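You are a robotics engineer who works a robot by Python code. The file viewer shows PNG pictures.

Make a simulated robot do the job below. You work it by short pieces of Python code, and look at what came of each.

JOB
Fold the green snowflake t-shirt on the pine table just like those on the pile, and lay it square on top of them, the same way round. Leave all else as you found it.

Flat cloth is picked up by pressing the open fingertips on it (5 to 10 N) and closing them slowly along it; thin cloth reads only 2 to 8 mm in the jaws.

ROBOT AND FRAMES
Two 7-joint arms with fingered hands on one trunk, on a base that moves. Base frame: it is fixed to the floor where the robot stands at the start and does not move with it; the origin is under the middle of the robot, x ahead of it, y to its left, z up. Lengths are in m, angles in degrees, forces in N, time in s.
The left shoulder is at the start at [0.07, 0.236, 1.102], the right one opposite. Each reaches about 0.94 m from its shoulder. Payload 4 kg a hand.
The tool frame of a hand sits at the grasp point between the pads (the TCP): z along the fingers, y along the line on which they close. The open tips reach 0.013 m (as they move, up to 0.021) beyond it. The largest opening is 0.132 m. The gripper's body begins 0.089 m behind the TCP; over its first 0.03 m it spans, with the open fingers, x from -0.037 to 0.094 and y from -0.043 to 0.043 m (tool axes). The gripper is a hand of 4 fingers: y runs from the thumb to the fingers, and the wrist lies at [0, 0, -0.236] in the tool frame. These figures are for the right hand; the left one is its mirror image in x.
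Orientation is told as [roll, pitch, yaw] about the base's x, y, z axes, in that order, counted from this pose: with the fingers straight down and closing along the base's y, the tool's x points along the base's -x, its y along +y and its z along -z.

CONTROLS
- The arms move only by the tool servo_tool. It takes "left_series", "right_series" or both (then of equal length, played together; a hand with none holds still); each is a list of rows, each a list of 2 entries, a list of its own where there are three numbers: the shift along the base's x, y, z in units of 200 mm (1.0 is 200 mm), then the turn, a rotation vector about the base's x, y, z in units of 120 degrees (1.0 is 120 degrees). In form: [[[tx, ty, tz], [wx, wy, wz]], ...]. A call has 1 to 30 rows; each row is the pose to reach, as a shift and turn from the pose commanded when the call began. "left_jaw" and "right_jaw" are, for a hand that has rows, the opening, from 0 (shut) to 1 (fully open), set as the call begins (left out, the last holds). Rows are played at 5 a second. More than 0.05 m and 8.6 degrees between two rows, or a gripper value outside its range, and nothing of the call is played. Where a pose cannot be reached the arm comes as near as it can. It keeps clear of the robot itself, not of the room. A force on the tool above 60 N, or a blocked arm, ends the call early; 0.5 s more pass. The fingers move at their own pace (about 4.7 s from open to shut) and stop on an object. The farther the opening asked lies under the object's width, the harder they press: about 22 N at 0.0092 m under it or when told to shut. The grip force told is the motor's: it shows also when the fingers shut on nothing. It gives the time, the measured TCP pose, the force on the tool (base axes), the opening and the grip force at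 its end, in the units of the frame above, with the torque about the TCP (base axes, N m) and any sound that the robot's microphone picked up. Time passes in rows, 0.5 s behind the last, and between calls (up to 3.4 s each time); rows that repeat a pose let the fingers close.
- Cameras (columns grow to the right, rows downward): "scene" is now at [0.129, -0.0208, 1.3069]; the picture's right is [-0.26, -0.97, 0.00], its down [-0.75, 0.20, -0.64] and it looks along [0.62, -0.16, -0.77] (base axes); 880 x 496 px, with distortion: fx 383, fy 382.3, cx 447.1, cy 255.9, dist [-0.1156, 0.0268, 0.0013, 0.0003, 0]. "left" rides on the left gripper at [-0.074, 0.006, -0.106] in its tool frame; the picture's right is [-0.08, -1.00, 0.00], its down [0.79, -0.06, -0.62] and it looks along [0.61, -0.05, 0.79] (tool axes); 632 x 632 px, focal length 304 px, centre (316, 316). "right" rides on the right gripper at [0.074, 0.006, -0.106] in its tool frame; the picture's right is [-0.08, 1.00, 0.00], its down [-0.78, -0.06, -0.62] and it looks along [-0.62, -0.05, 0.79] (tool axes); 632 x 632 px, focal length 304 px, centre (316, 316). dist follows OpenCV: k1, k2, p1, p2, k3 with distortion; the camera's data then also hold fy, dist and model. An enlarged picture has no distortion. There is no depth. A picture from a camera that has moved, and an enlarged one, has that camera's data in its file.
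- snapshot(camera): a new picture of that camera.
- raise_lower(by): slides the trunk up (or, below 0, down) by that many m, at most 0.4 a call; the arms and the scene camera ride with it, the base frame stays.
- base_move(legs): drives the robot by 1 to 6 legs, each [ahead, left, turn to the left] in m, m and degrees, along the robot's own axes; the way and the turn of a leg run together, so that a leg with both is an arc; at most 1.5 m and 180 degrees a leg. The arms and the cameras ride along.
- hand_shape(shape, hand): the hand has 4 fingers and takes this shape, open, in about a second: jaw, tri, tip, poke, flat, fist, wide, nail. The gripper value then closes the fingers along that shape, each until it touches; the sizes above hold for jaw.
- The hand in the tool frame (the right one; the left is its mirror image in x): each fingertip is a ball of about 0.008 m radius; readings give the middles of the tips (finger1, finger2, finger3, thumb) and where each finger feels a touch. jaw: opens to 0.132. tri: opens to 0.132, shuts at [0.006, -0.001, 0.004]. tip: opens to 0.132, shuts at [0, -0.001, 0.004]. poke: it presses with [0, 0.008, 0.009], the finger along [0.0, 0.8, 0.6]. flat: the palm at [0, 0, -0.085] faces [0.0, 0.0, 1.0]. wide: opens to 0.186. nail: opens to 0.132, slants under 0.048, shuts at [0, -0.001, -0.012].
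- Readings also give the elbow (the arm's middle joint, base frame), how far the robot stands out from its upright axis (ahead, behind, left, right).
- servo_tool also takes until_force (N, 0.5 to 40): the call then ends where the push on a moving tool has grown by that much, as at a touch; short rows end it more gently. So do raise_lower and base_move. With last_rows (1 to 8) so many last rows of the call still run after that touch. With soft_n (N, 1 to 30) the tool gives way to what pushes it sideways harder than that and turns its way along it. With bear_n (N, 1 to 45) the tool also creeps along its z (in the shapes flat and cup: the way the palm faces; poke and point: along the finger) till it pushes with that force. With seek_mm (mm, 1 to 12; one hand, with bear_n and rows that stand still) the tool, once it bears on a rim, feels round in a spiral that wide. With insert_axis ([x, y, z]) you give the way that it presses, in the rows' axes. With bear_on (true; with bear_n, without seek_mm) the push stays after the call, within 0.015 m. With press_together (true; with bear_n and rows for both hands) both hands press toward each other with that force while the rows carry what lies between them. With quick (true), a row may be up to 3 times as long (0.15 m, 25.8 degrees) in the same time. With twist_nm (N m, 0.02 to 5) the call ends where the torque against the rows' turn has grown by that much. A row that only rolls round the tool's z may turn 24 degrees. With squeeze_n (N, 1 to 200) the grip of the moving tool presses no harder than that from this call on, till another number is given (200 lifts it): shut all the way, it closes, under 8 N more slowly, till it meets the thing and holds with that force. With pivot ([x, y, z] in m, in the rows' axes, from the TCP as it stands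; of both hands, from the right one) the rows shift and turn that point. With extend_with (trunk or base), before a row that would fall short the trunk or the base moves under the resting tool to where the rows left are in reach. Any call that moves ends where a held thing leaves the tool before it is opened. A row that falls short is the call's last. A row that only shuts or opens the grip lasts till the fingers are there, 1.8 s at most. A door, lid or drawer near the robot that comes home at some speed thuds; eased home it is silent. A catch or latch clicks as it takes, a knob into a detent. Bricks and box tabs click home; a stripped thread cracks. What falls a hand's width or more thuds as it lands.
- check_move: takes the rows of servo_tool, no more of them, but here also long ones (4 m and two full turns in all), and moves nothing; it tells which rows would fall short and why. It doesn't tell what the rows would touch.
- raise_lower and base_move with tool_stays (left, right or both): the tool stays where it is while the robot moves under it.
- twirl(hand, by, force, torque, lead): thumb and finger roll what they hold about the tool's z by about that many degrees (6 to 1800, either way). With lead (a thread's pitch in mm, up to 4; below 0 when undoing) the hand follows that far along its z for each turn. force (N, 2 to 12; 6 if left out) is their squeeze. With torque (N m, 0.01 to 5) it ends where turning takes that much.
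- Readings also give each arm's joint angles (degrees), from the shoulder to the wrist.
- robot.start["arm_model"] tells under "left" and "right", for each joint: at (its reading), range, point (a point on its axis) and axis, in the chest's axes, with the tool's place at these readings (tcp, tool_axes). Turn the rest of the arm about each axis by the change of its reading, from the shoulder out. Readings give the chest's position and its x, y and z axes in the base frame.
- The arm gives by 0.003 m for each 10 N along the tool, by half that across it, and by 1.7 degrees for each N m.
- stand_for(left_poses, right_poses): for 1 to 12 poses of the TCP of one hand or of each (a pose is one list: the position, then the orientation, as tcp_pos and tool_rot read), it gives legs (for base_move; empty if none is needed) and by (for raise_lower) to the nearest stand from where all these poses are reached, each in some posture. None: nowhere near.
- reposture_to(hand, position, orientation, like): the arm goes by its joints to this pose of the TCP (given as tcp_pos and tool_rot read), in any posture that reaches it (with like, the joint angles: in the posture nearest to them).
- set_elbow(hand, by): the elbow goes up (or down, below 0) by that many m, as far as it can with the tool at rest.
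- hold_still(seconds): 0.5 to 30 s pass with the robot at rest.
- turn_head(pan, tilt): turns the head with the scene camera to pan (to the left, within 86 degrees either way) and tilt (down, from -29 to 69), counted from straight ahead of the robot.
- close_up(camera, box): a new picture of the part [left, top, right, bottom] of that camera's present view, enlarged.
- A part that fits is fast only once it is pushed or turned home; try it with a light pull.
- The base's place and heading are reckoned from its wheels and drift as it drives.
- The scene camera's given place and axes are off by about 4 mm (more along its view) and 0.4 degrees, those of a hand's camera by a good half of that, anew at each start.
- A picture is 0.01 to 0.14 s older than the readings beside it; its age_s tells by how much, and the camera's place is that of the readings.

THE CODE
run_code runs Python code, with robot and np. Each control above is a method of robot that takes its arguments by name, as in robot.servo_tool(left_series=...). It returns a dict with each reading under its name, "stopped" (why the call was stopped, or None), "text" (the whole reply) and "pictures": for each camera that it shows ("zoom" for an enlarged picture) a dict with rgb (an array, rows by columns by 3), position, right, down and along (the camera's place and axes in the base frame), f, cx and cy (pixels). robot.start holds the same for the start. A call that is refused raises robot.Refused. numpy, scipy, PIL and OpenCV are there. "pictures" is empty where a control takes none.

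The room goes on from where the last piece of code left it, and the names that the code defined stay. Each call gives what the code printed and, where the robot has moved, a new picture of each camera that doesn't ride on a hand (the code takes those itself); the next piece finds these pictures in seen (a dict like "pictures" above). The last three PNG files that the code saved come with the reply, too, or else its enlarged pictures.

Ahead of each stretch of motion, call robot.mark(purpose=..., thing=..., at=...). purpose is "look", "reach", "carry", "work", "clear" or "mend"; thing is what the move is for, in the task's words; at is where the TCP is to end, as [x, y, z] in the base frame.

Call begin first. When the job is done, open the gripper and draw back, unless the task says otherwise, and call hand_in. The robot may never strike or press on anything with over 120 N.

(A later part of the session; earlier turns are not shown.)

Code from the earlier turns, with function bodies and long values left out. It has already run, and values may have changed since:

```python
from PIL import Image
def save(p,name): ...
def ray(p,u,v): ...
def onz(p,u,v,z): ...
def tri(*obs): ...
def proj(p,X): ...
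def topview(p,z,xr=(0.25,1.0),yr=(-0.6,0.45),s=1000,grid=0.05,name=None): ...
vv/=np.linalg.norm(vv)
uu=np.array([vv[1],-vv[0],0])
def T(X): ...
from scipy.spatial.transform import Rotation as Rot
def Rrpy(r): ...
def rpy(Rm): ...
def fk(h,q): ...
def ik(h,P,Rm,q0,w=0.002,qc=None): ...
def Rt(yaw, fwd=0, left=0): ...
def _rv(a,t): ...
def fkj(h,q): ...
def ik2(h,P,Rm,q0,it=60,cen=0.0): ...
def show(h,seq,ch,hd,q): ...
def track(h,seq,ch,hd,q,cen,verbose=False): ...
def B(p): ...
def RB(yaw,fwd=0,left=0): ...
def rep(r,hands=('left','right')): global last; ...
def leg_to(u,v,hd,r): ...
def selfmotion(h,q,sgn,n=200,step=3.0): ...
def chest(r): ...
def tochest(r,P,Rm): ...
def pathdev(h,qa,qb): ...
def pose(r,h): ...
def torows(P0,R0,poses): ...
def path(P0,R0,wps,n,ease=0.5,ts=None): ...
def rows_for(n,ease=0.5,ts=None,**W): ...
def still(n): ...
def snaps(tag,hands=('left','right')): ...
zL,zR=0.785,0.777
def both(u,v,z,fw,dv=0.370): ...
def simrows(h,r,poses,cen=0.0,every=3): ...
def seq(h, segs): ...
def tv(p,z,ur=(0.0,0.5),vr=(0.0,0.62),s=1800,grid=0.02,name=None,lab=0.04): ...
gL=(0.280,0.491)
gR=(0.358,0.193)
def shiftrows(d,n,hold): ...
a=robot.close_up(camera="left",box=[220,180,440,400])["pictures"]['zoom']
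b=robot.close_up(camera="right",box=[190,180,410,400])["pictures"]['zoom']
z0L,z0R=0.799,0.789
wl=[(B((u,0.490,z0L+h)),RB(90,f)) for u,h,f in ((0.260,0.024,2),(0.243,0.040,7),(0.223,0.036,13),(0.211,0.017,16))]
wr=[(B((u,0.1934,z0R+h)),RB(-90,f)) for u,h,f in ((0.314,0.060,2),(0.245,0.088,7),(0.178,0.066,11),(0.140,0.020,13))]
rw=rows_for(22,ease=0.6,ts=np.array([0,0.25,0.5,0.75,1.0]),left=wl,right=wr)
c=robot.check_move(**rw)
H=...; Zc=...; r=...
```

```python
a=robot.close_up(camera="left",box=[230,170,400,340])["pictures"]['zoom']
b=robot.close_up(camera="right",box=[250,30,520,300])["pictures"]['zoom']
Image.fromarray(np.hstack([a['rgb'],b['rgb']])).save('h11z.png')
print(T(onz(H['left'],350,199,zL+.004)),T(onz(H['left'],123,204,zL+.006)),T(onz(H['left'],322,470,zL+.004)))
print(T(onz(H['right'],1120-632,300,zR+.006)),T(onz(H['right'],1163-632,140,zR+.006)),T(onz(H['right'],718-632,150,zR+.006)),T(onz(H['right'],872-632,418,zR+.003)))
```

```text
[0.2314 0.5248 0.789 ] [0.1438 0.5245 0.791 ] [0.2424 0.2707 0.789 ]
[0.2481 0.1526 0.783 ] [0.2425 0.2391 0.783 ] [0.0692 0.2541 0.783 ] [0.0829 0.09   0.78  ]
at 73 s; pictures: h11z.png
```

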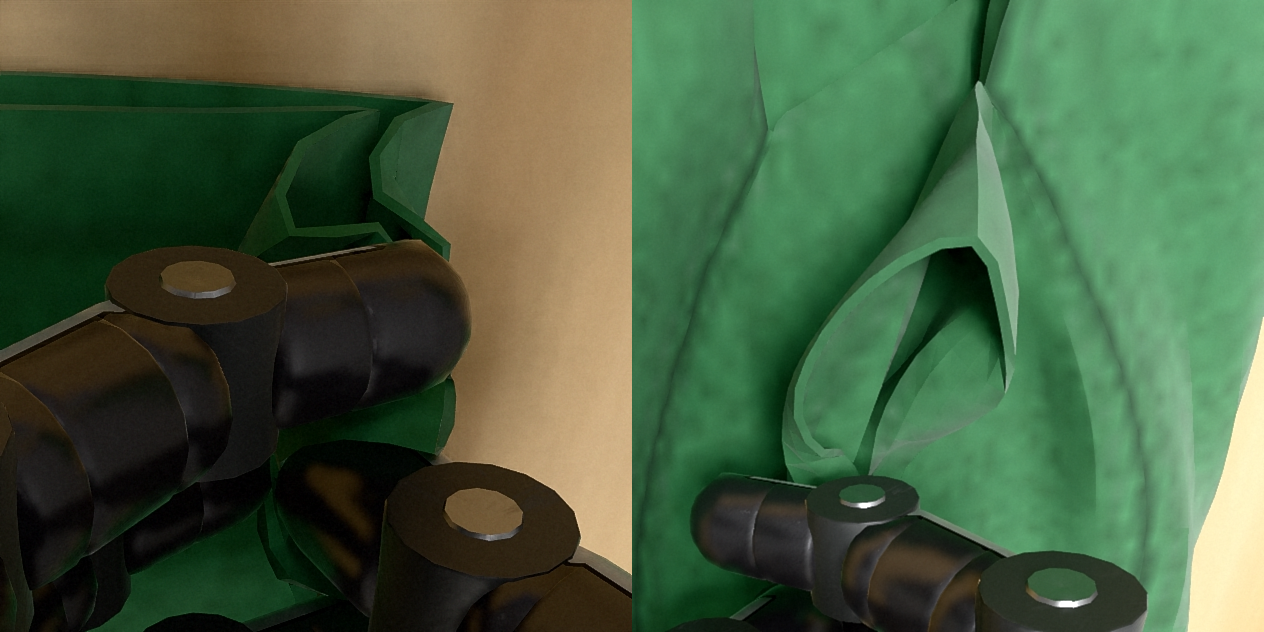

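```python
ls=seq('left',[([(B((0.206,0.4905,0.8138)),RB(90,14))],3,0),([(B((0.160,0.4905,0.8135)),RB(90,4))],9,0.4),([(B((0.150,0.4905,0.86)),RB(90,4))],4,0.6)])
rs=seq('right',[([(B((0.134,0.1933,0.807)),RB(-90,11))],3,0),([(B((0.102,0.1933,0.813)),RB(-90,4))],9,0.4),([(B((0.098,0.1933,0.855)),RB(-90,4))],4,0.6)])
c=robot.check_move(left_series=ls,right_series=rs);print(c['text'].split('\n')[0])
if c['text'].startswith('every row'):
    robot.mark(purpose="clear",thing="green t-shirt, second side fold: let go and smooth",at=B((0.098,0.1933,0.855)).tolist())
    r=robot.servo_tool(left_series=ls,right_series=rs,left_jaw=0.2,right_jaw=0.2);rep(r)
    H=snaps('h12')
    Zc=robot.close_up(camera="scene",box=[330,235,610,415])["pictures"]['zoom']
    tv(Zc,0.785,ur=(0.0,0.44),vr=(0.02,0.60),name='tv1.png');
```

```text
every row is in reach
t 76.6 stopped None base [0.1733, -0.0682, 8.9] chest z 1.3525
  left T [0.1501 0.4907 0.8598] rot [-4.0, 0.1, 103.6] F [-0.2, 0.4, 0.1] w 0.0262 g 0.1 
     q [84.9, 21.3, -120.9, 115.8, -62.1, -22.2, 6.2] elbow [0.1924 0.7333 1.3071]
  right T [0.0986 0.193  0.8549] rot [4.0, 0.3, -76.5] F [-0.2, 0.1, -0.4] w 0.027 g 0.0 
     q [-19.4, 4.2, -7.5, 127.0, 6.2, -103.1, -2.2] elbow [-0.2715  0.1763  1.016 ]
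at 77 s; pictures: scene, h12.png, tv1.png
```

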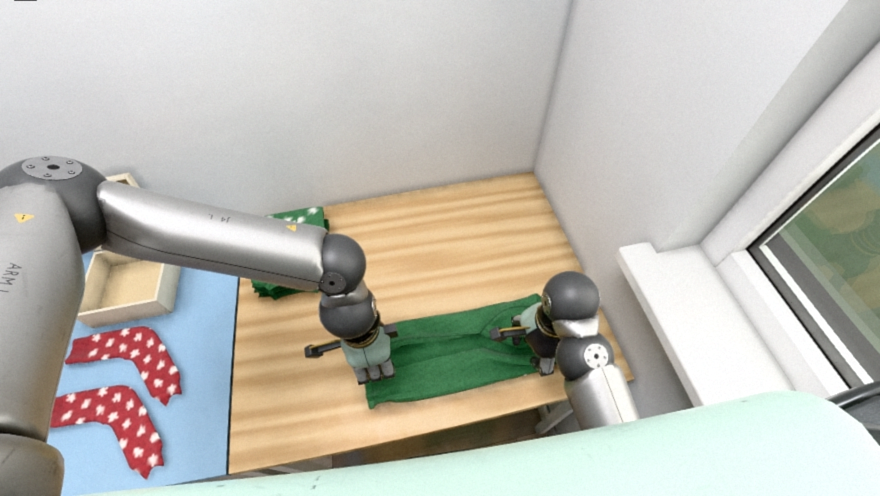

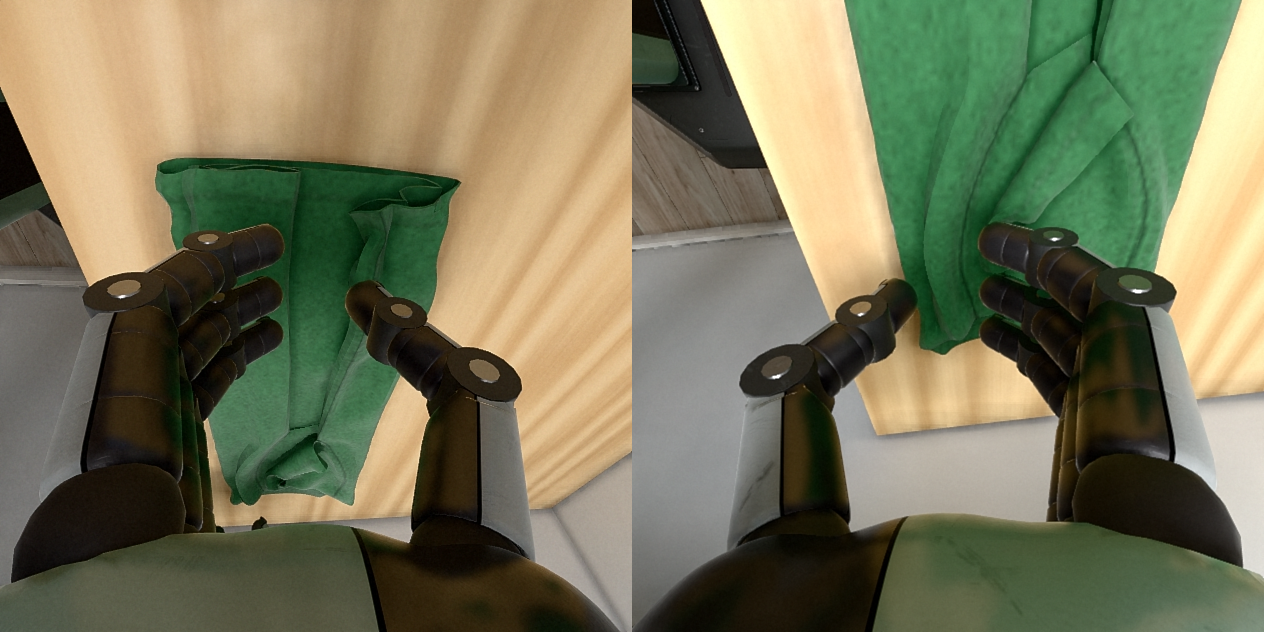

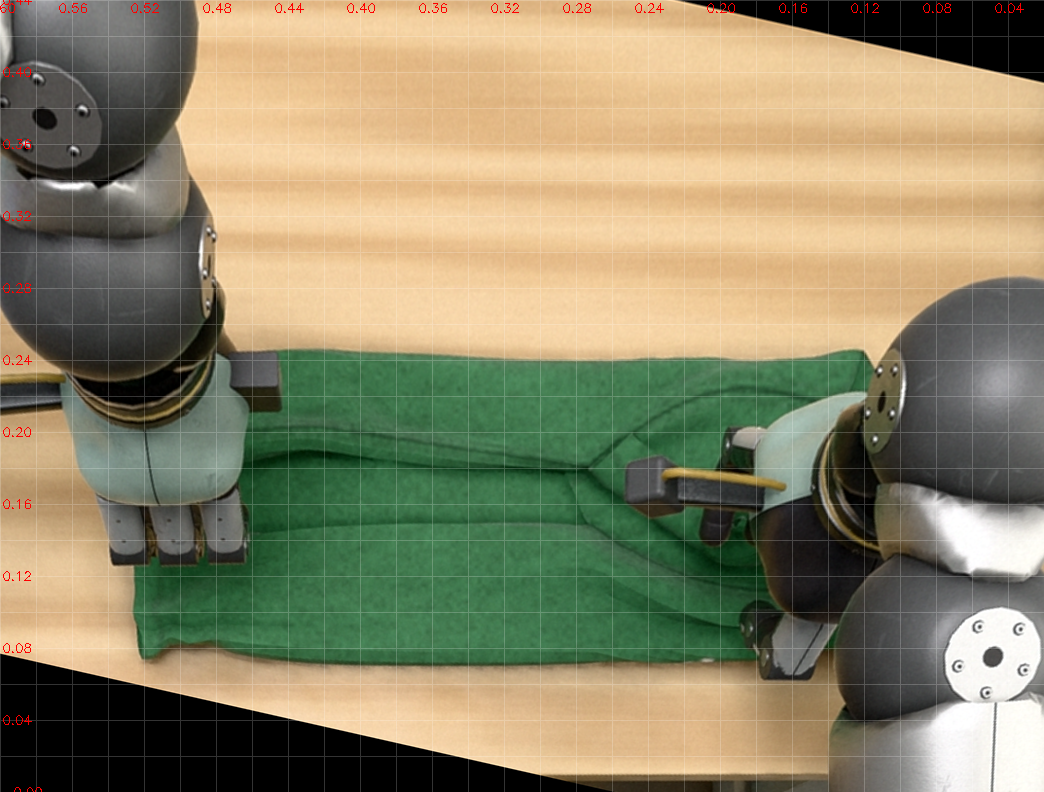

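```python
a=robot.close_up(camera="left",box=[215,385,375,545])["pictures"]['zoom']
b=robot.close_up(camera="right",box=[270,30,590,350])["pictures"]['zoom']
Image.fromarray(np.hstack([a['rgb'],b['rgb']])).save('h12z.png')
d=robot.close_up(camera="left",box=[140,110,480,450])["pictures"]['zoom'];save(d,'d.png')
tv(H['right'],zR+0.012,ur=(0.04,0.28),vr=(0.04,0.34),s=2500,name='tv2.png');
```

```text
at 77 s; pictures: h12z.png, d.png, tv2.png
```

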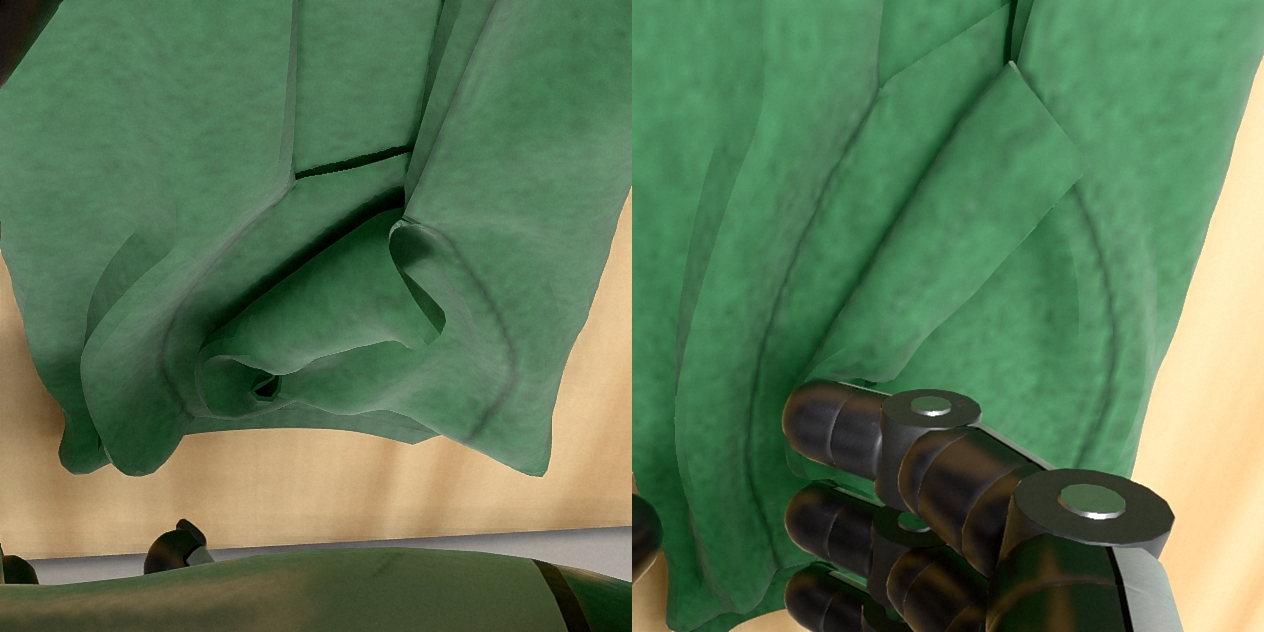

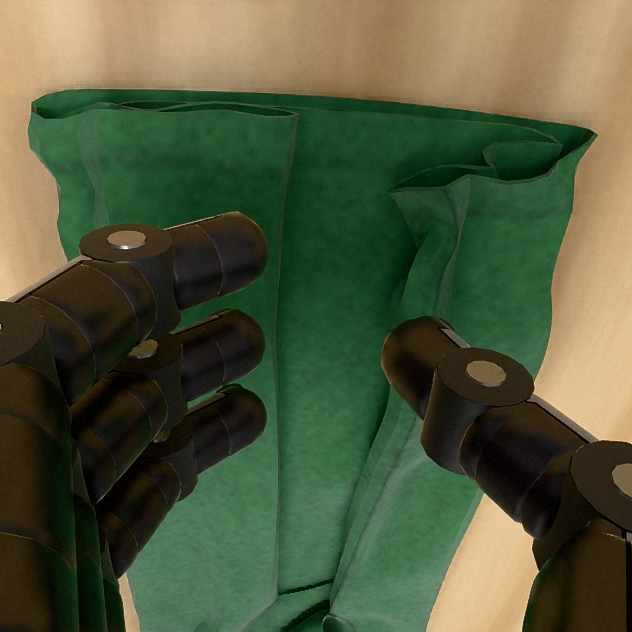

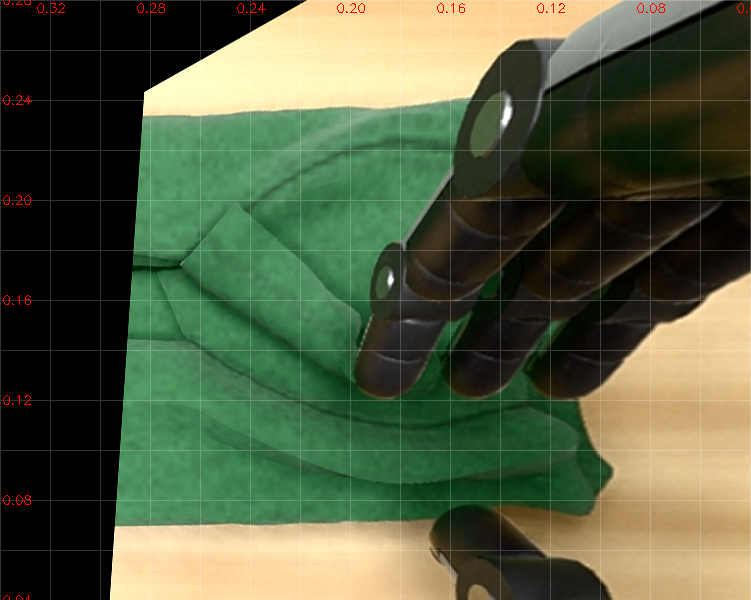

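```python
nrm=np.array([-0.79,0.615]);f0=np.array([0.190,0.208]);yw=-128
op=0.085;off=op/2+0.008
def Rtool(yaw,ax_deg):  # lean about the tool's own x
    return RB(yaw)@Rot.from_euler('x',ax_deg,degrees=True).as_matrix()
Rs=Rtool(yw,5)
print('finger z offset',(Rs@np.array([0,off,0.005]))[2],'thumb',(Rs@np.array([0,-off,0.004]))[2])
def tcp_for_finger(f,hb):  # middle finger ball bottom hb above the table
    return B((f[0],f[1],zR+hb+0.008))-Rs@np.array([0,off,0.005])
pA=tcp_for_finger(f0,0.055);pB=tcp_for_finger(f0,0.011);pC=tcp_for_finger(f0+nrm*0.088,0.013);pD=tcp_for_finger(f0+nrm*0.098,0.06)
print(T(pA),T(pB),T(pC),T(pD))
rs=seq('right',[([(pA,Rs)],9,0.6),([(pB,Rs)],5,0.8),([(pC,Rs)],11,0.4),([(pD,Rs)],4,0.5)])
print(robot.check_move(right_series=rs)['text'])
```

```text
finger z offset -0.009382338499215466 thumb 0.00041658621638975565
[0.1507 0.2387 0.8494] [0.1507 0.2387 0.8054] [0.0812 0.2928 0.8074] [0.0733 0.299  0.8544]
every row is in reach
right fingertips at the last pose, as now bent (base frame): [[0.529, -0.112, 0.847], [0.519, -0.133, 0.848], [0.51, -0.154, 0.848], [0.48, -0.115, 0.853]]
at 77 s; pictures: scene
```

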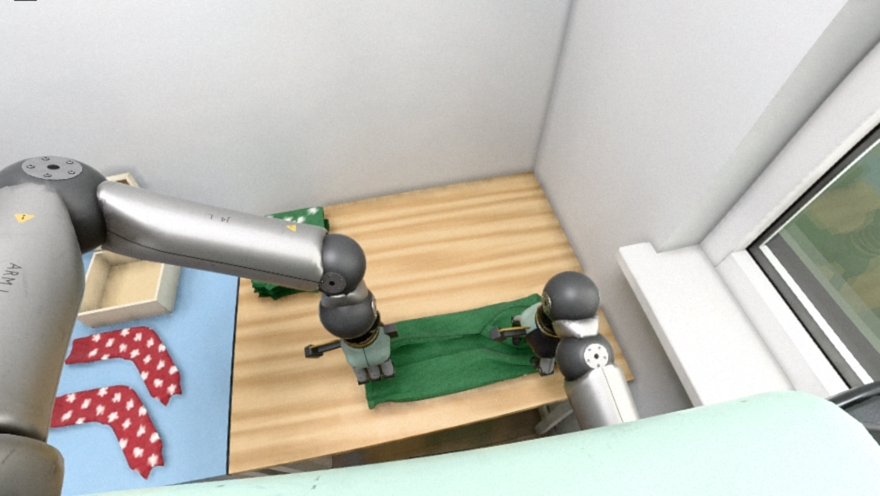

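```python
robot.mark(purpose="mend",thing="green t-shirt, turned-back cuff",at=pD.tolist())
rs=seq('right',[([(pA,Rs)],10,0.6),([(pB,Rs)],5,0.8)])
r=robot.servo_tool(right_series=rs,right_jaw=op/0.132);rep(r,('right',))
H=snaps('h13')
a=robot.close_up(camera="left",box=[215,385,375,545])["pictures"]['zoom']
b=robot.close_up(camera="right",box=[250,120,550,420])["pictures"]['zoom']
Image.fromarray(np.hstack([a['rgb'],b['rgb']])).save('h13z.png')
```

```text
t 79.9 stopped None base [0.1733, -0.0682, 8.9] chest z 1.3525
  right T [0.1503 0.2388 0.8054] rot [-5.2, 0.0, -114.4] F [0.3, 0.1, -0.1] w 0.0826 g 0.1 
     q [-5.7, 1.8, -14.4, 107.2, 16.0, -105.1, 32.1] elbow [-0.1884  0.187   1.0039]
at 80 s; pictures: scene, h13.png, h13z.png
```

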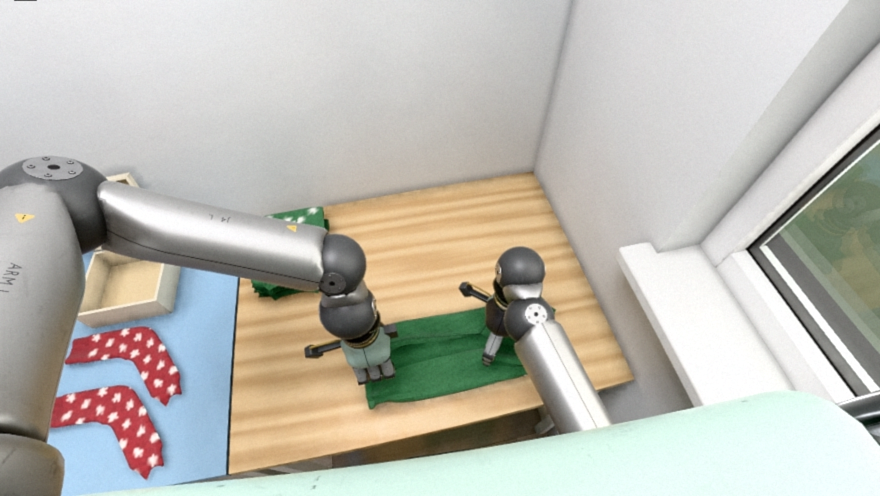

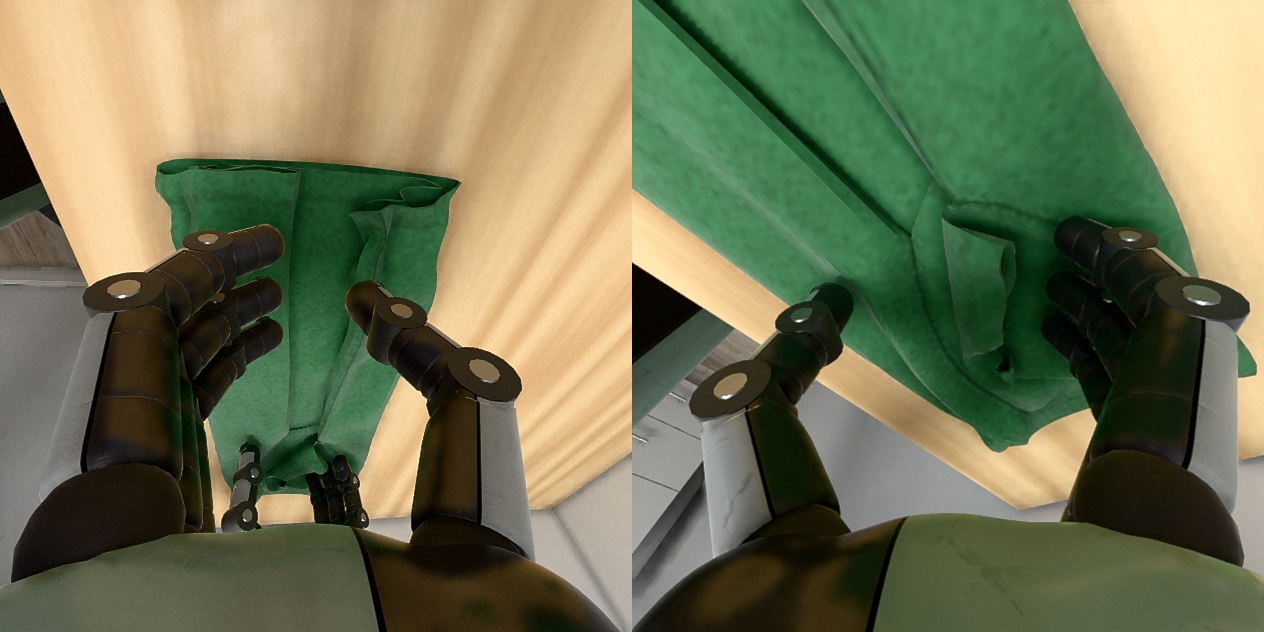

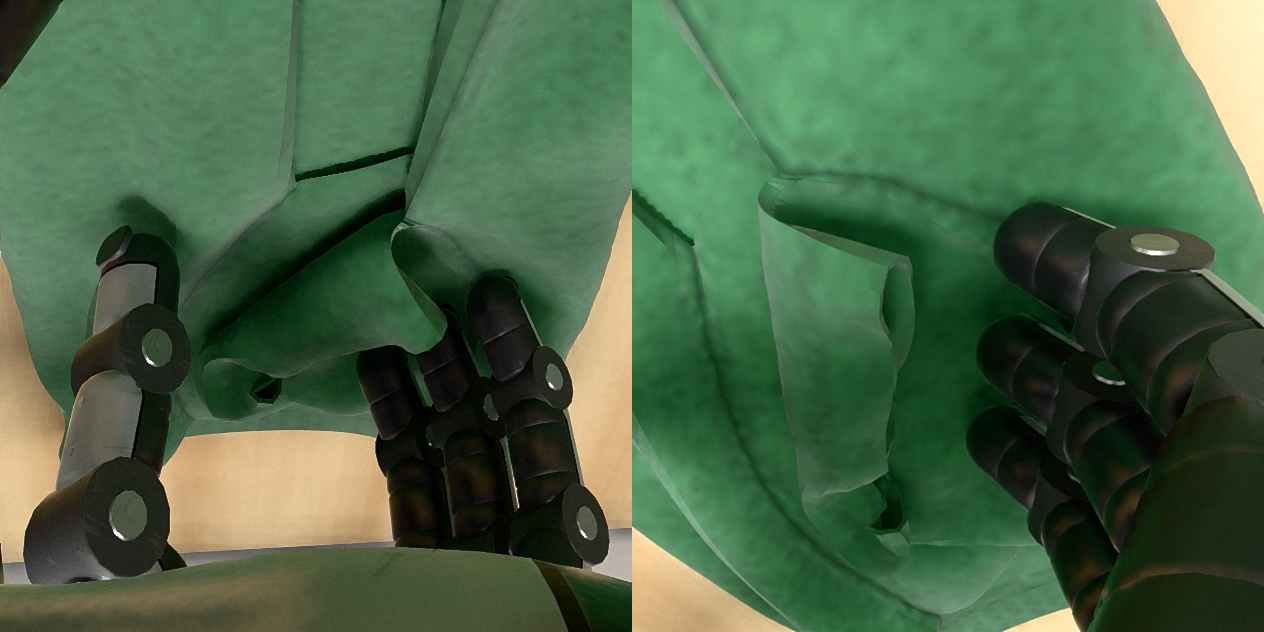

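```python
pB2=tcp_for_finger(f0+nrm*0.015,0.014);pC=tcp_for_finger(f0+nrm*0.090,0.014);pD=tcp_for_finger(f0+nrm*0.098,0.06)
rs=seq('right',[([(pB2,Rs),(pC,Rs)],12,0.4),([(pD,Rs)],4,0.5)])
r=robot.servo_tool(right_series=rs);rep(r,('right',))
H=snaps('h14')
a=robot.close_up(camera="left",box=[215,385,375,545])["pictures"]['zoom']
b=robot.close_up(camera="right",box=[250,120,600,470])["pictures"]['zoom']
Image.fromarray(np.hstack([a['rgb'],b['rgb']])).save('h14z.png')
Zc=robot.close_up(camera="scene",box=[330,235,610,415])["pictures"]['zoom']
tv(Zc,0.785,ur=(0.0,0.36),vr=(0.02,0.60),name='tv1.png');
```

```text
t 83.7 stopped None base [0.1733, -0.0682, 8.9] chest z 1.3525
  right T [0.0732 0.2989 0.854 ] rot [-4.5, -0.2, -114.7] F [0.2, 0.1, -0.3] w 0.0826 g 0.0 
     q [-12.4, 9.4, -29.5, 123.4, 16.5, -110.9, 48.7] elbow [-0.2348  0.1529  1.01  ]
at 84 s; pictures: scene, h14.png, h14z.png, tv1.png
```

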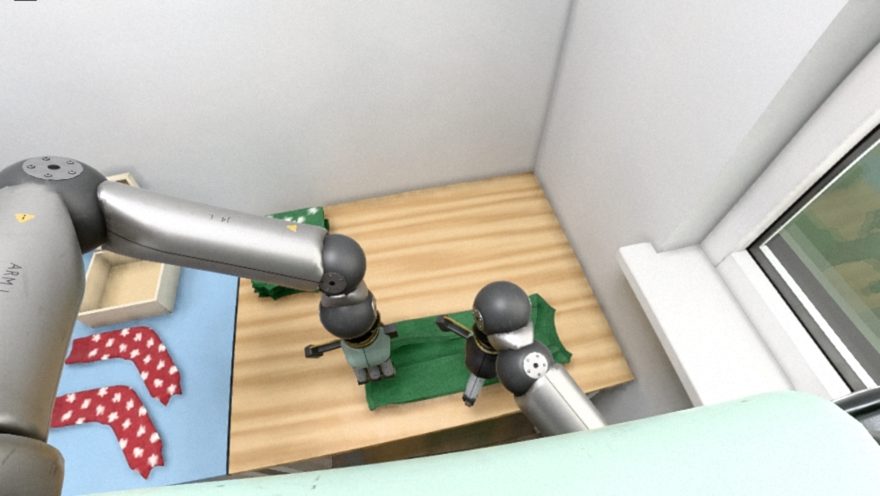

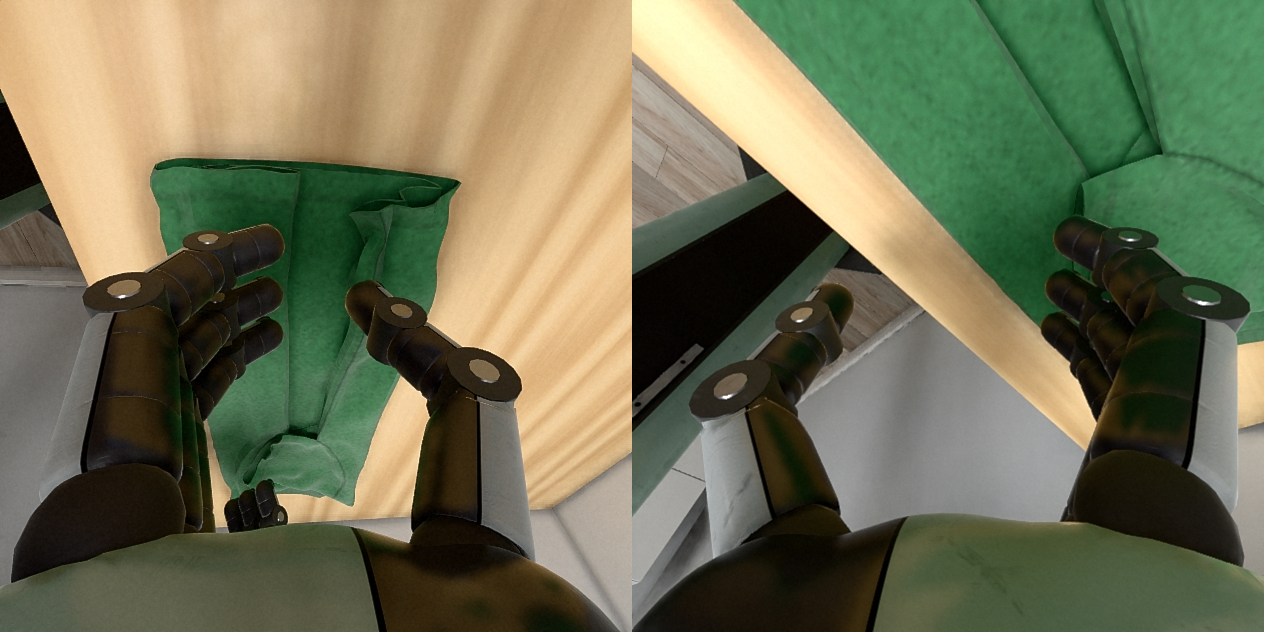

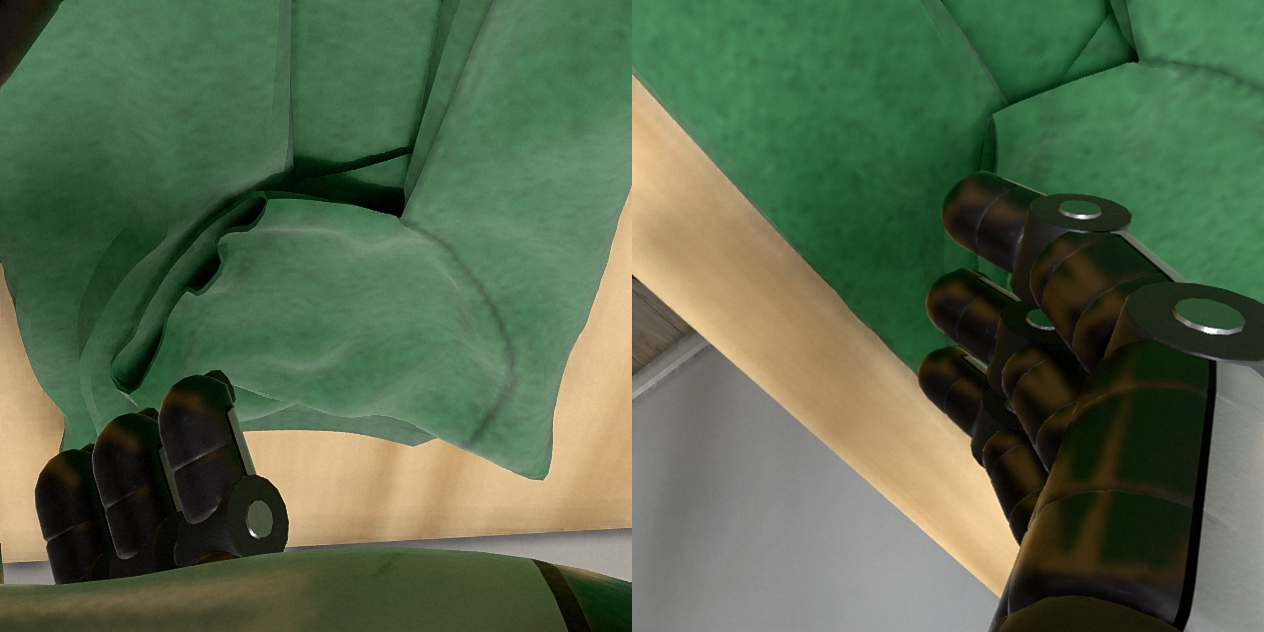

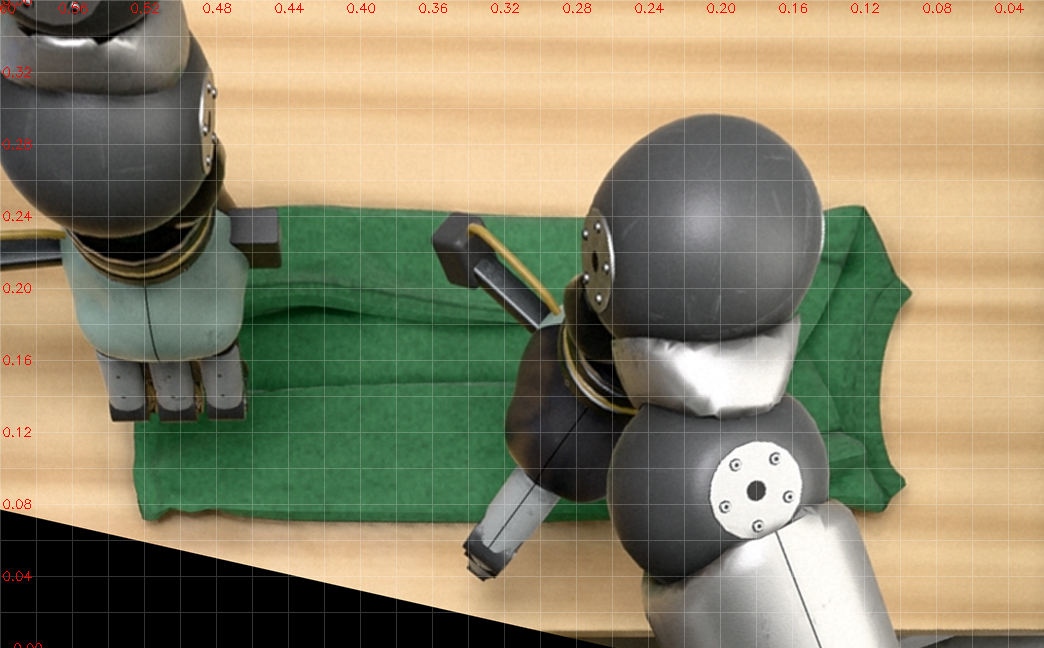

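```python
def simseq(h,r,wps,dbase=(0,0,0,0),n=8,q=None,quiet=False):
    c,Rc=chest(r);c=c+dbase[0]*uu+dbase[1]*vv+np.array([0,0,dbase[2]]);Rc=Rot.from_euler('z',dbase[3],degrees=True).as_matrix()@Rc
    if q is None:q=np.array(r[h+'_joint angles'])
    P,Rm,_,_=fkj(h,q);P=Rc@P+c;Rm=Rc@Rm
    for w in wps:
        worst=0
        for Pi,Ri in path(P,Rm,[w],n,0):
            q,e,pts=ik2(h,Rc.T@(Pi-c),Rc.T@Ri,q,it=30);worst=max(worst,e)
        P,Rm=w
        if not quiet: print('  ',h,np.round(T(P),3),np.round(q).astype(int),round(worst,3),'elbow',np.round(T(Rc@pts[3]+c),2),'wrist',np.round(T(Rc@pts[5]+c),2))
    return q
print('robot',T(np.array([*r['robot x, y, heading'][:2],0])))
def hf(v,h,lf,du=0.0):
    return (B((0.214+du,v,0.799+h)),RB(0,-3,lf)),(B((0.093+du,v-0.005,0.789+h)),RB(0,3,lf))
W=[hf(0.50,0.06,0),hf(0.50,0,0),hf(0.56,0.10,0,0.02),hf(0.58,0.17,0,0.03),hf(0.45,0.19,10,0.03),hf(0.33,0.10,15,0.03),hf(0.27,0.025,20,0.03),hf(0.27,0,0,0.03)]
for db in ((0,0,0,0),(-0.04,0,0,0),(0,0,0,-15)):
    print(db)
    simseq('left',r,[w[0] for w in W],db);simseq('right',r,[w[1] for w in W],db)
```

```text
robot [-0.2317  0.4306  0.    ]
(0, 0, 0, 0)
   left [0.214 0.5   0.859] [  94   17 -132  102  -49   -1  -93] 0.0 elbow [0.2  0.71 1.36] wrist [0.23 0.5  1.1 ]
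   left [0.214 0.5   0.799] [  87   14 -135   94  -45   -3  -97] 0.0 elbow [0.2  0.7  1.31] wrist [0.23 0.5  1.04]
   left [0.234 0.56  0.899] [ 102   26 -135  107  -50    3  -99] 0.0 elbow [0.18 0.77 1.4 ] wrist [0.25 0.56 1.14]
   left [0.244 0.58  0.969] [ 111   31 -133  112  -54    9 -100] 0.0 elbow [0.16 0.79 1.44] wrist [0.26 0.58 1.21]
   left [0.244 0.45  0.989] [ 109    4 -126   97  -64   19  -86] 0.0 elbow [0.19 0.63 1.45] wrist [0.26 0.41 1.22]
   left [0.244 0.33  0.899] [  93  -23 -133   60  -68   26  -91] 0.004 elbow [0.15 0.48 1.35] wrist [0.26 0.27 1.13]
   left [0.244 0.27  0.824] [  80  -23 -147   29  -42   60  -75] 0.259 elbow [0.15 0.48 1.27] wrist [0.38 0.32 1.09]
   left [0.244 0.27  0.799] [  74  -21 -124   45  -60   11 -104] 0.168 elbow [0.14 0.49 1.25] wrist [0.26 0.27 1.04]
   right [0.093 0.495 0.849] [  -1   -6  -46  103  -24 -106  -26] 0.0 elbow [-0.16  0.25  1.01] wrist [0.08 0.5  1.09]
   right [0.093 0.495 0.789] [  2  -2 -49  95 -24 -96 -23] 0.0 elbow [-0.15  0.23  1.01] wrist [0.08 0.5  1.03]
   right [0.113 0.555 0.889] [   5  -15  -49   96  -22 -110  -24] 0.0 elbow [-0.12  0.3   1.03] wrist [0.1  0.56 1.13]
   right [0.123 0.575 0.959] [  11  -20  -52   98  -12 -115  -30] 0.021 elbow [-0.09  0.32  1.04] wrist [0.11 0.58 1.2 ]
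   right [0.123 0.445 0.979] [   0   -9  -37  124   -1 -115  -57] 0.036 elbow [-0.15  0.26  1.01] wrist [0.11 0.4  1.21]
   right [0.123 0.325 0.889] [ -15  -11  -12  124    4 -108  -90] 0.025 elbow [-0.23  0.27  1.02] wrist [0.11 0.26 1.12]
   right [0.123 0.265 0.814] [ -14  -23   10  115    6 -100 -115] 0.0 elbow [-0.22  0.32  1.03] wrist [0.11 0.18 1.04]
   right [0.123 0.265 0.789] [-13   7 -22 112   8 -95 -80] 0.0 elbow [-0.23  0.17  1.01] wrist [0.11 0.27 1.03]
(-0.04, 0, 0, 0)
   left [0.214 0.5   0.859] [  95   15 -133   94  -48    5  -97] 0.0 elbow [0.16 0.7  1.36] wrist [0.23 0.5  1.1 ]
   left [0.214 0.5   0.799] [  87   12 -135   86  -45    3 -100] 0.0 elbow [0.16 0.69 1.31] wrist [0.23 0.5  1.04]
   left [0.234 0.56  0.899] [ 101   24 -135   99  -49    8 -103] 0.0 elbow [0.15 0.75 1.4 ] wrist [0.25 0.56 1.14]
   left [0.244 0.58  0.969] [ 110   28 -134  103  -54   13 -104] 0.0 elbow [0.13 0.78 1.44] wrist [0.26 0.58 1.21]
   left [0.244 0.45  0.989] [ 108    2 -128   88  -64   22  -93] 0.0 elbow [0.15 0.62 1.44] wrist [0.26 0.41 1.22]
   left [0.244 0.33  0.899] [  89  -23 -136   46  -71   30 -101] 0.039 elbow [0.11 0.48 1.32] wrist [0.28 0.3  1.13]
   left [0.244 0.27  0.824] [  81  -23 -147   19  -16   73  -59] 0.231 elbow [0.11 0.48 1.28] wrist [0.38 0.3  1.14]
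   left [0.244 0.27  0.799] [  75  -23 -142   34  -51   29  -98] 0.2 elbow [0.1  0.48 1.25] wrist [0.28 0.31 1.03]
   right [0.093 0.495 0.849] [   3   -9  -42   98  -24 -105  -29] 0.0 elbow [-0.18  0.26  1.01] wrist [0.08 0.5  1.09]
   right [0.093 0.495 0.789] [  5  -5 -45  90 -24 -95 -26] 0.0 elbow [-0.17  0.24  1.01] wrist [0.08 0.5  1.03]
   right [0.113 0.555 0.889] [  10  -17  -45   90  -22 -108  -26] 0.0 elbow [-0.14  0.31  1.04] wrist [0.1  0.56 1.13]
   right [0.123 0.575 0.959] [  14  -23  -45   92  -17 -115  -30] 0.01 elbow [-0.12  0.34  1.06] wrist [0.11 0.58 1.2 ]
   right [0.123 0.445 0.979] [   4  -13  -32  117   -3 -115  -59] 0.03 elbow [-0.17  0.28  1.02] wrist [0.11 0.4  1.21]
   right [0.123 0.325 0.889] [  -8  -14   -8  118   -1 -108  -88] 0.021 elbow [-0.23  0.28  1.02] wrist [0.11 0.26 1.12]
   right [0.123 0.265 0.814] [  -7  -22   13  109    0 -101 -110] 0.0 elbow [-0.22  0.32  1.03] wrist [0.11 0.18 1.04]
   right [0.123 0.265 0.789] [ -7   3 -19 106   3 -95 -79] 0.0 elbow [-0.24  0.18  1.  ] wrist [0.11 0.27 1.03]
(0, 0, 0, -15)
   left [0.214 0.5   0.859] [  96   37 -136  114  -49   -8  -89] 0.0 elbow [0.25 0.71 1.36] wrist [0.23 0.5  1.1 ]
   left [0.214 0.5   0.799] [  88   33 -137  106  -43  -11  -93] 0.0 elbow [0.25 0.69 1.32] wrist [0.23 0.5  1.04]
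   left [0.234 0.56  0.899] [ 105   48 -140  118  -51   -5  -97] 0.0 elbow [0.23 0.78 1.39] wrist [0.25 0.56 1.14]
   left [0.244 0.58  0.969] [ 117   54 -140  123  -59    1  -98] 0.0 elbow [0.2  0.81 1.43] wrist [0.26 0.58 1.21]
   left [0.244 0.45  0.989] [ 111   24 -129  111  -65   13  -78] 0.0 elbow [0.25 0.64 1.45] wrist [0.26 0.41 1.22]
   left [0.244 0.33  0.899] [  96   -2 -130   81  -65   18  -79] 0.0 elbow [0.23 0.48 1.37] wrist [0.26 0.27 1.13]
   left [0.244 0.27  0.824] [  80  -23 -144   43  -67   32  -89] 0.001 elbow [0.15 0.38 1.27] wrist [0.26 0.19 1.05]
   left [0.244 0.27  0.799] [  83   -1 -131   71  -49    9  -83] 0.0 elbow [0.22 0.49 1.29] wrist [0.26 0.27 1.04]
   right [0.093 0.495 0.849] [   2  -13  -54   94  -29 -104  -27] 0.0 elbow [-0.18  0.27  1.02] wrist [0.08 0.5  1.09]
   right [0.093 0.495 0.789] [  6 -10 -58  85 -28 -94 -24] 0.0 elbow [-0.17  0.25  1.02] wrist [0.08 0.5  1.03]
   right [0.113 0.555 0.889] [   7  -22  -57   86  -27 -107  -25] 0.0 elbow [-0.14  0.31  1.04] wrist [0.1  0.56 1.13]
   right [0.123 0.575 0.959] [  14  -23  -66   88    1 -115  -43] 0.029 elbow [-0.11  0.31  1.06] wrist [0.11 0.57 1.18]
   right [0.123 0.445 0.979] [   4  -15  -47  113    0 -115  -62] 0.024 elbow [-0.17  0.28  1.03] wrist [0.11 0.4  1.21]
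   right [0.123 0.325 0.889] [  -8  -13  -23  114    0 -108  -88] 0.016 elbow [-0.23  0.28  1.02] wrist [0.11 0.26 1.12]
   right [0.123 0.265 0.814] [  -9  -20   -3  105   -1 -100 -108] 0.0 elbow [-0.23  0.31  1.03] wrist [0.11 0.18 1.04]
   right [0.123 0.265 0.789] [ -3   3 -34 102   4 -95 -80] 0.0 elbow [-0.24  0.18  1.  ] wrist [0.11 0.27 1.03]
at 84 s; pictures: none, as the robot has not moved
```

```python
ls=seq('left',[([(B((0.20,0.50,0.865)),RB(45,0)),(B((0.214,0.502,0.86)),RB(0,-3))],20,0.5)])
rs=seq('right',[([(B((0.09,0.35,0.86)),RB(-50,4)),(B((0.093,0.497,0.85)),RB(0,4))],20,0.5)])
c=robot.check_move(left_series=ls,right_series=rs);print(c['text'].split('\n')[:2])
if c['text'].startswith('every row'):
    robot.mark(purpose="reach",thing="green t-shirt, both hem corners",at=B((0.093,0.497,0.79)).tolist())
    r=robot.servo_tool(left_series=ls,right_series=rs,left_jaw=0.245,right_jaw=0.245);rep(r)
    H=snaps('h15')
    Zc=robot.close_up(camera="scene",box=[330,235,610,415])["pictures"]['zoom']
    tv(Zc,0.785,ur=(0.0,0.36),vr=(0.02,0.60),name='tv1.png');
```

```text
['every row is in reach', 'left fingertips at the last pose, as now bent (base frame): [[0.607, 0.131, 0.854], [0.585, 0.126, 0.855], [0.562, 0.12, 0.856], [0.595, 0.082, 0.856]]']
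Traceback (most recent call last):
  File "code48", line 7, in <module>
    r=robot.servo_tool(left_series=ls,right_series=rs,left_jaw=0.245,right_jaw=0.245);rep(r)
Refused: row 7 steps farther than a row can; nothing moved
at 84 s; pictures: scene
```

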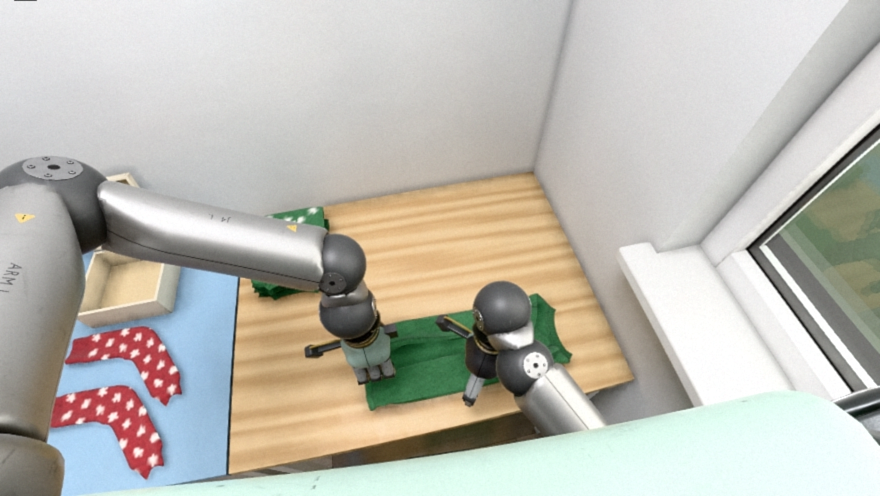

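```python
ls=seq('left',[([(B((0.20,0.50,0.865)),RB(45,0)),(B((0.214,0.502,0.86)),RB(0,-3))],26,0.4)])
rs=seq('right',[([(B((0.09,0.36,0.86)),RB(-55,4)),(B((0.093,0.497,0.85)),RB(0,4))],26,0.4)])
c=robot.check_move(left_series=ls,right_series=rs);print(c['text'].split('\n')[:1])
if c['text'].startswith('every row'):
    robot.mark(purpose="reach",thing="green t-shirt, both hem corners",at=B((0.093,0.497,0.79)).tolist())
    r=robot.servo_tool(left_series=ls,right_series=rs,left_jaw=0.245,right_jaw=0.245);rep(r)
    H=snaps('h15')
    Zc=robot.close_up(camera="scene",box=[330,235,610,415])["pictures"]['zoom']
    tv(Zc,0.785,ur=(0.0,0.36),vr=(0.02,0.60),name='tv1.png');
```

```text
['every row is in reach']
t 89.4 stopped None base [0.1733, -0.0682, 8.9] chest z 1.3544
  left T [0.214  0.5022 0.8599] rot [-0.1, 2.9, 13.7] F [0.1, 0.2, 0.3] w 0.0334 g 0.0 
     q [91.0, 20.1, -126.6, 102.2, -54.4, -3.5, -95.3] elbow [0.1961 0.7273 1.342 ]
  right T [0.093  0.497  0.8505] rot [-0.4, -3.7, 13.4] F [0.2, 0.1, -0.3] w 0.0331 g 0.1 
     q [0.4, -4.6, -48.7, 103.7, -21.2, -106.0, -25.6] elbow [-0.1576  0.2392  1.0101]
at 89 s; pictures: scene, h15.png, tv1.png
```

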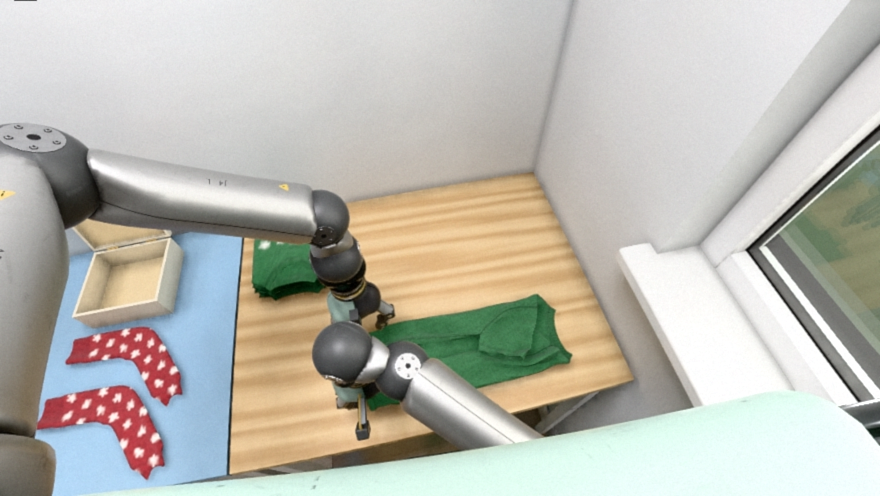

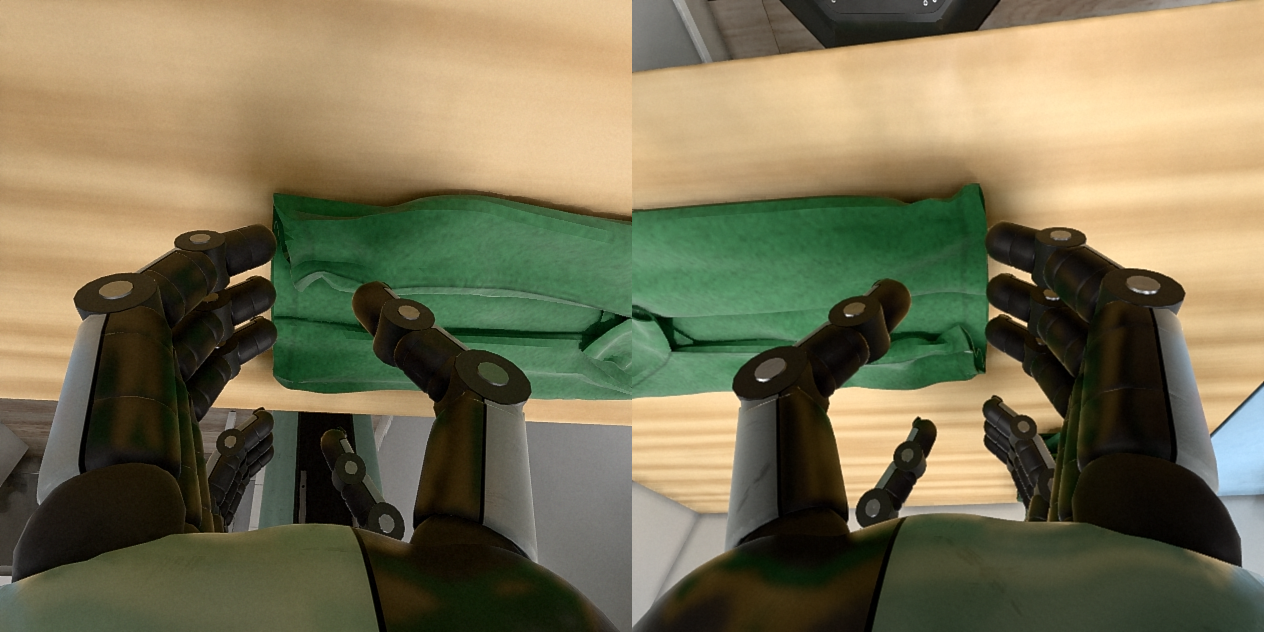

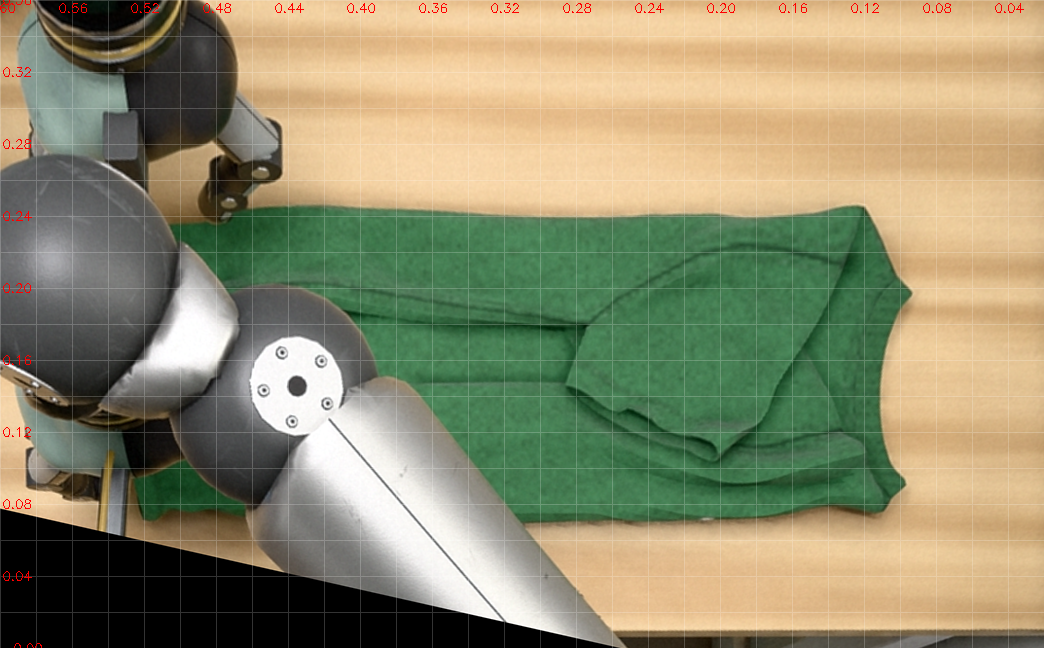

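```python
print('L far corner',T(onz(H['left'],274,193,zL+.003)),'flap corner',T(onz(H['left'],294,288,zL+.012)),'near flap corner',T(onz(H['left'],277,318,zL+.005)),'near corner',T(onz(H['left'],275,378,zL+.004)),'edge',T(onz(H['left'],380,207,zL+.006)))
print('R near corner',T(onz(H['right'],979-632,184,zR+.006)),'mid',T(onz(H['right'],987-632,295,zR+.004)),'far corner',T(onz(H['right'],985-632,374,zR+.003)),'edge',T(onz(H['right'],900-632,199,zR+.006)))
x,e=tri((H['left'],274,193),(H['right'],985-632,374));print(T(x),e)
```

```text
L far corner [0.2316 0.528  0.788 ] flap corner [0.1735 0.5144 0.797 ] near flap corner [0.1395 0.5265 0.79  ] near corner [0.0647 0.5288 0.789 ] edge [0.2297 0.4676 0.791 ]
R near corner [0.0695 0.5157 0.783 ] mid [0.1469 0.5206 0.781 ] far corner [0.239  0.5193 0.78  ] edge [0.0741 0.4719 0.783 ]
[0.2312 0.5235 0.7865] [0.0047, 0.0047]
at 89 s; pictures: none, as the robot has not moved
```

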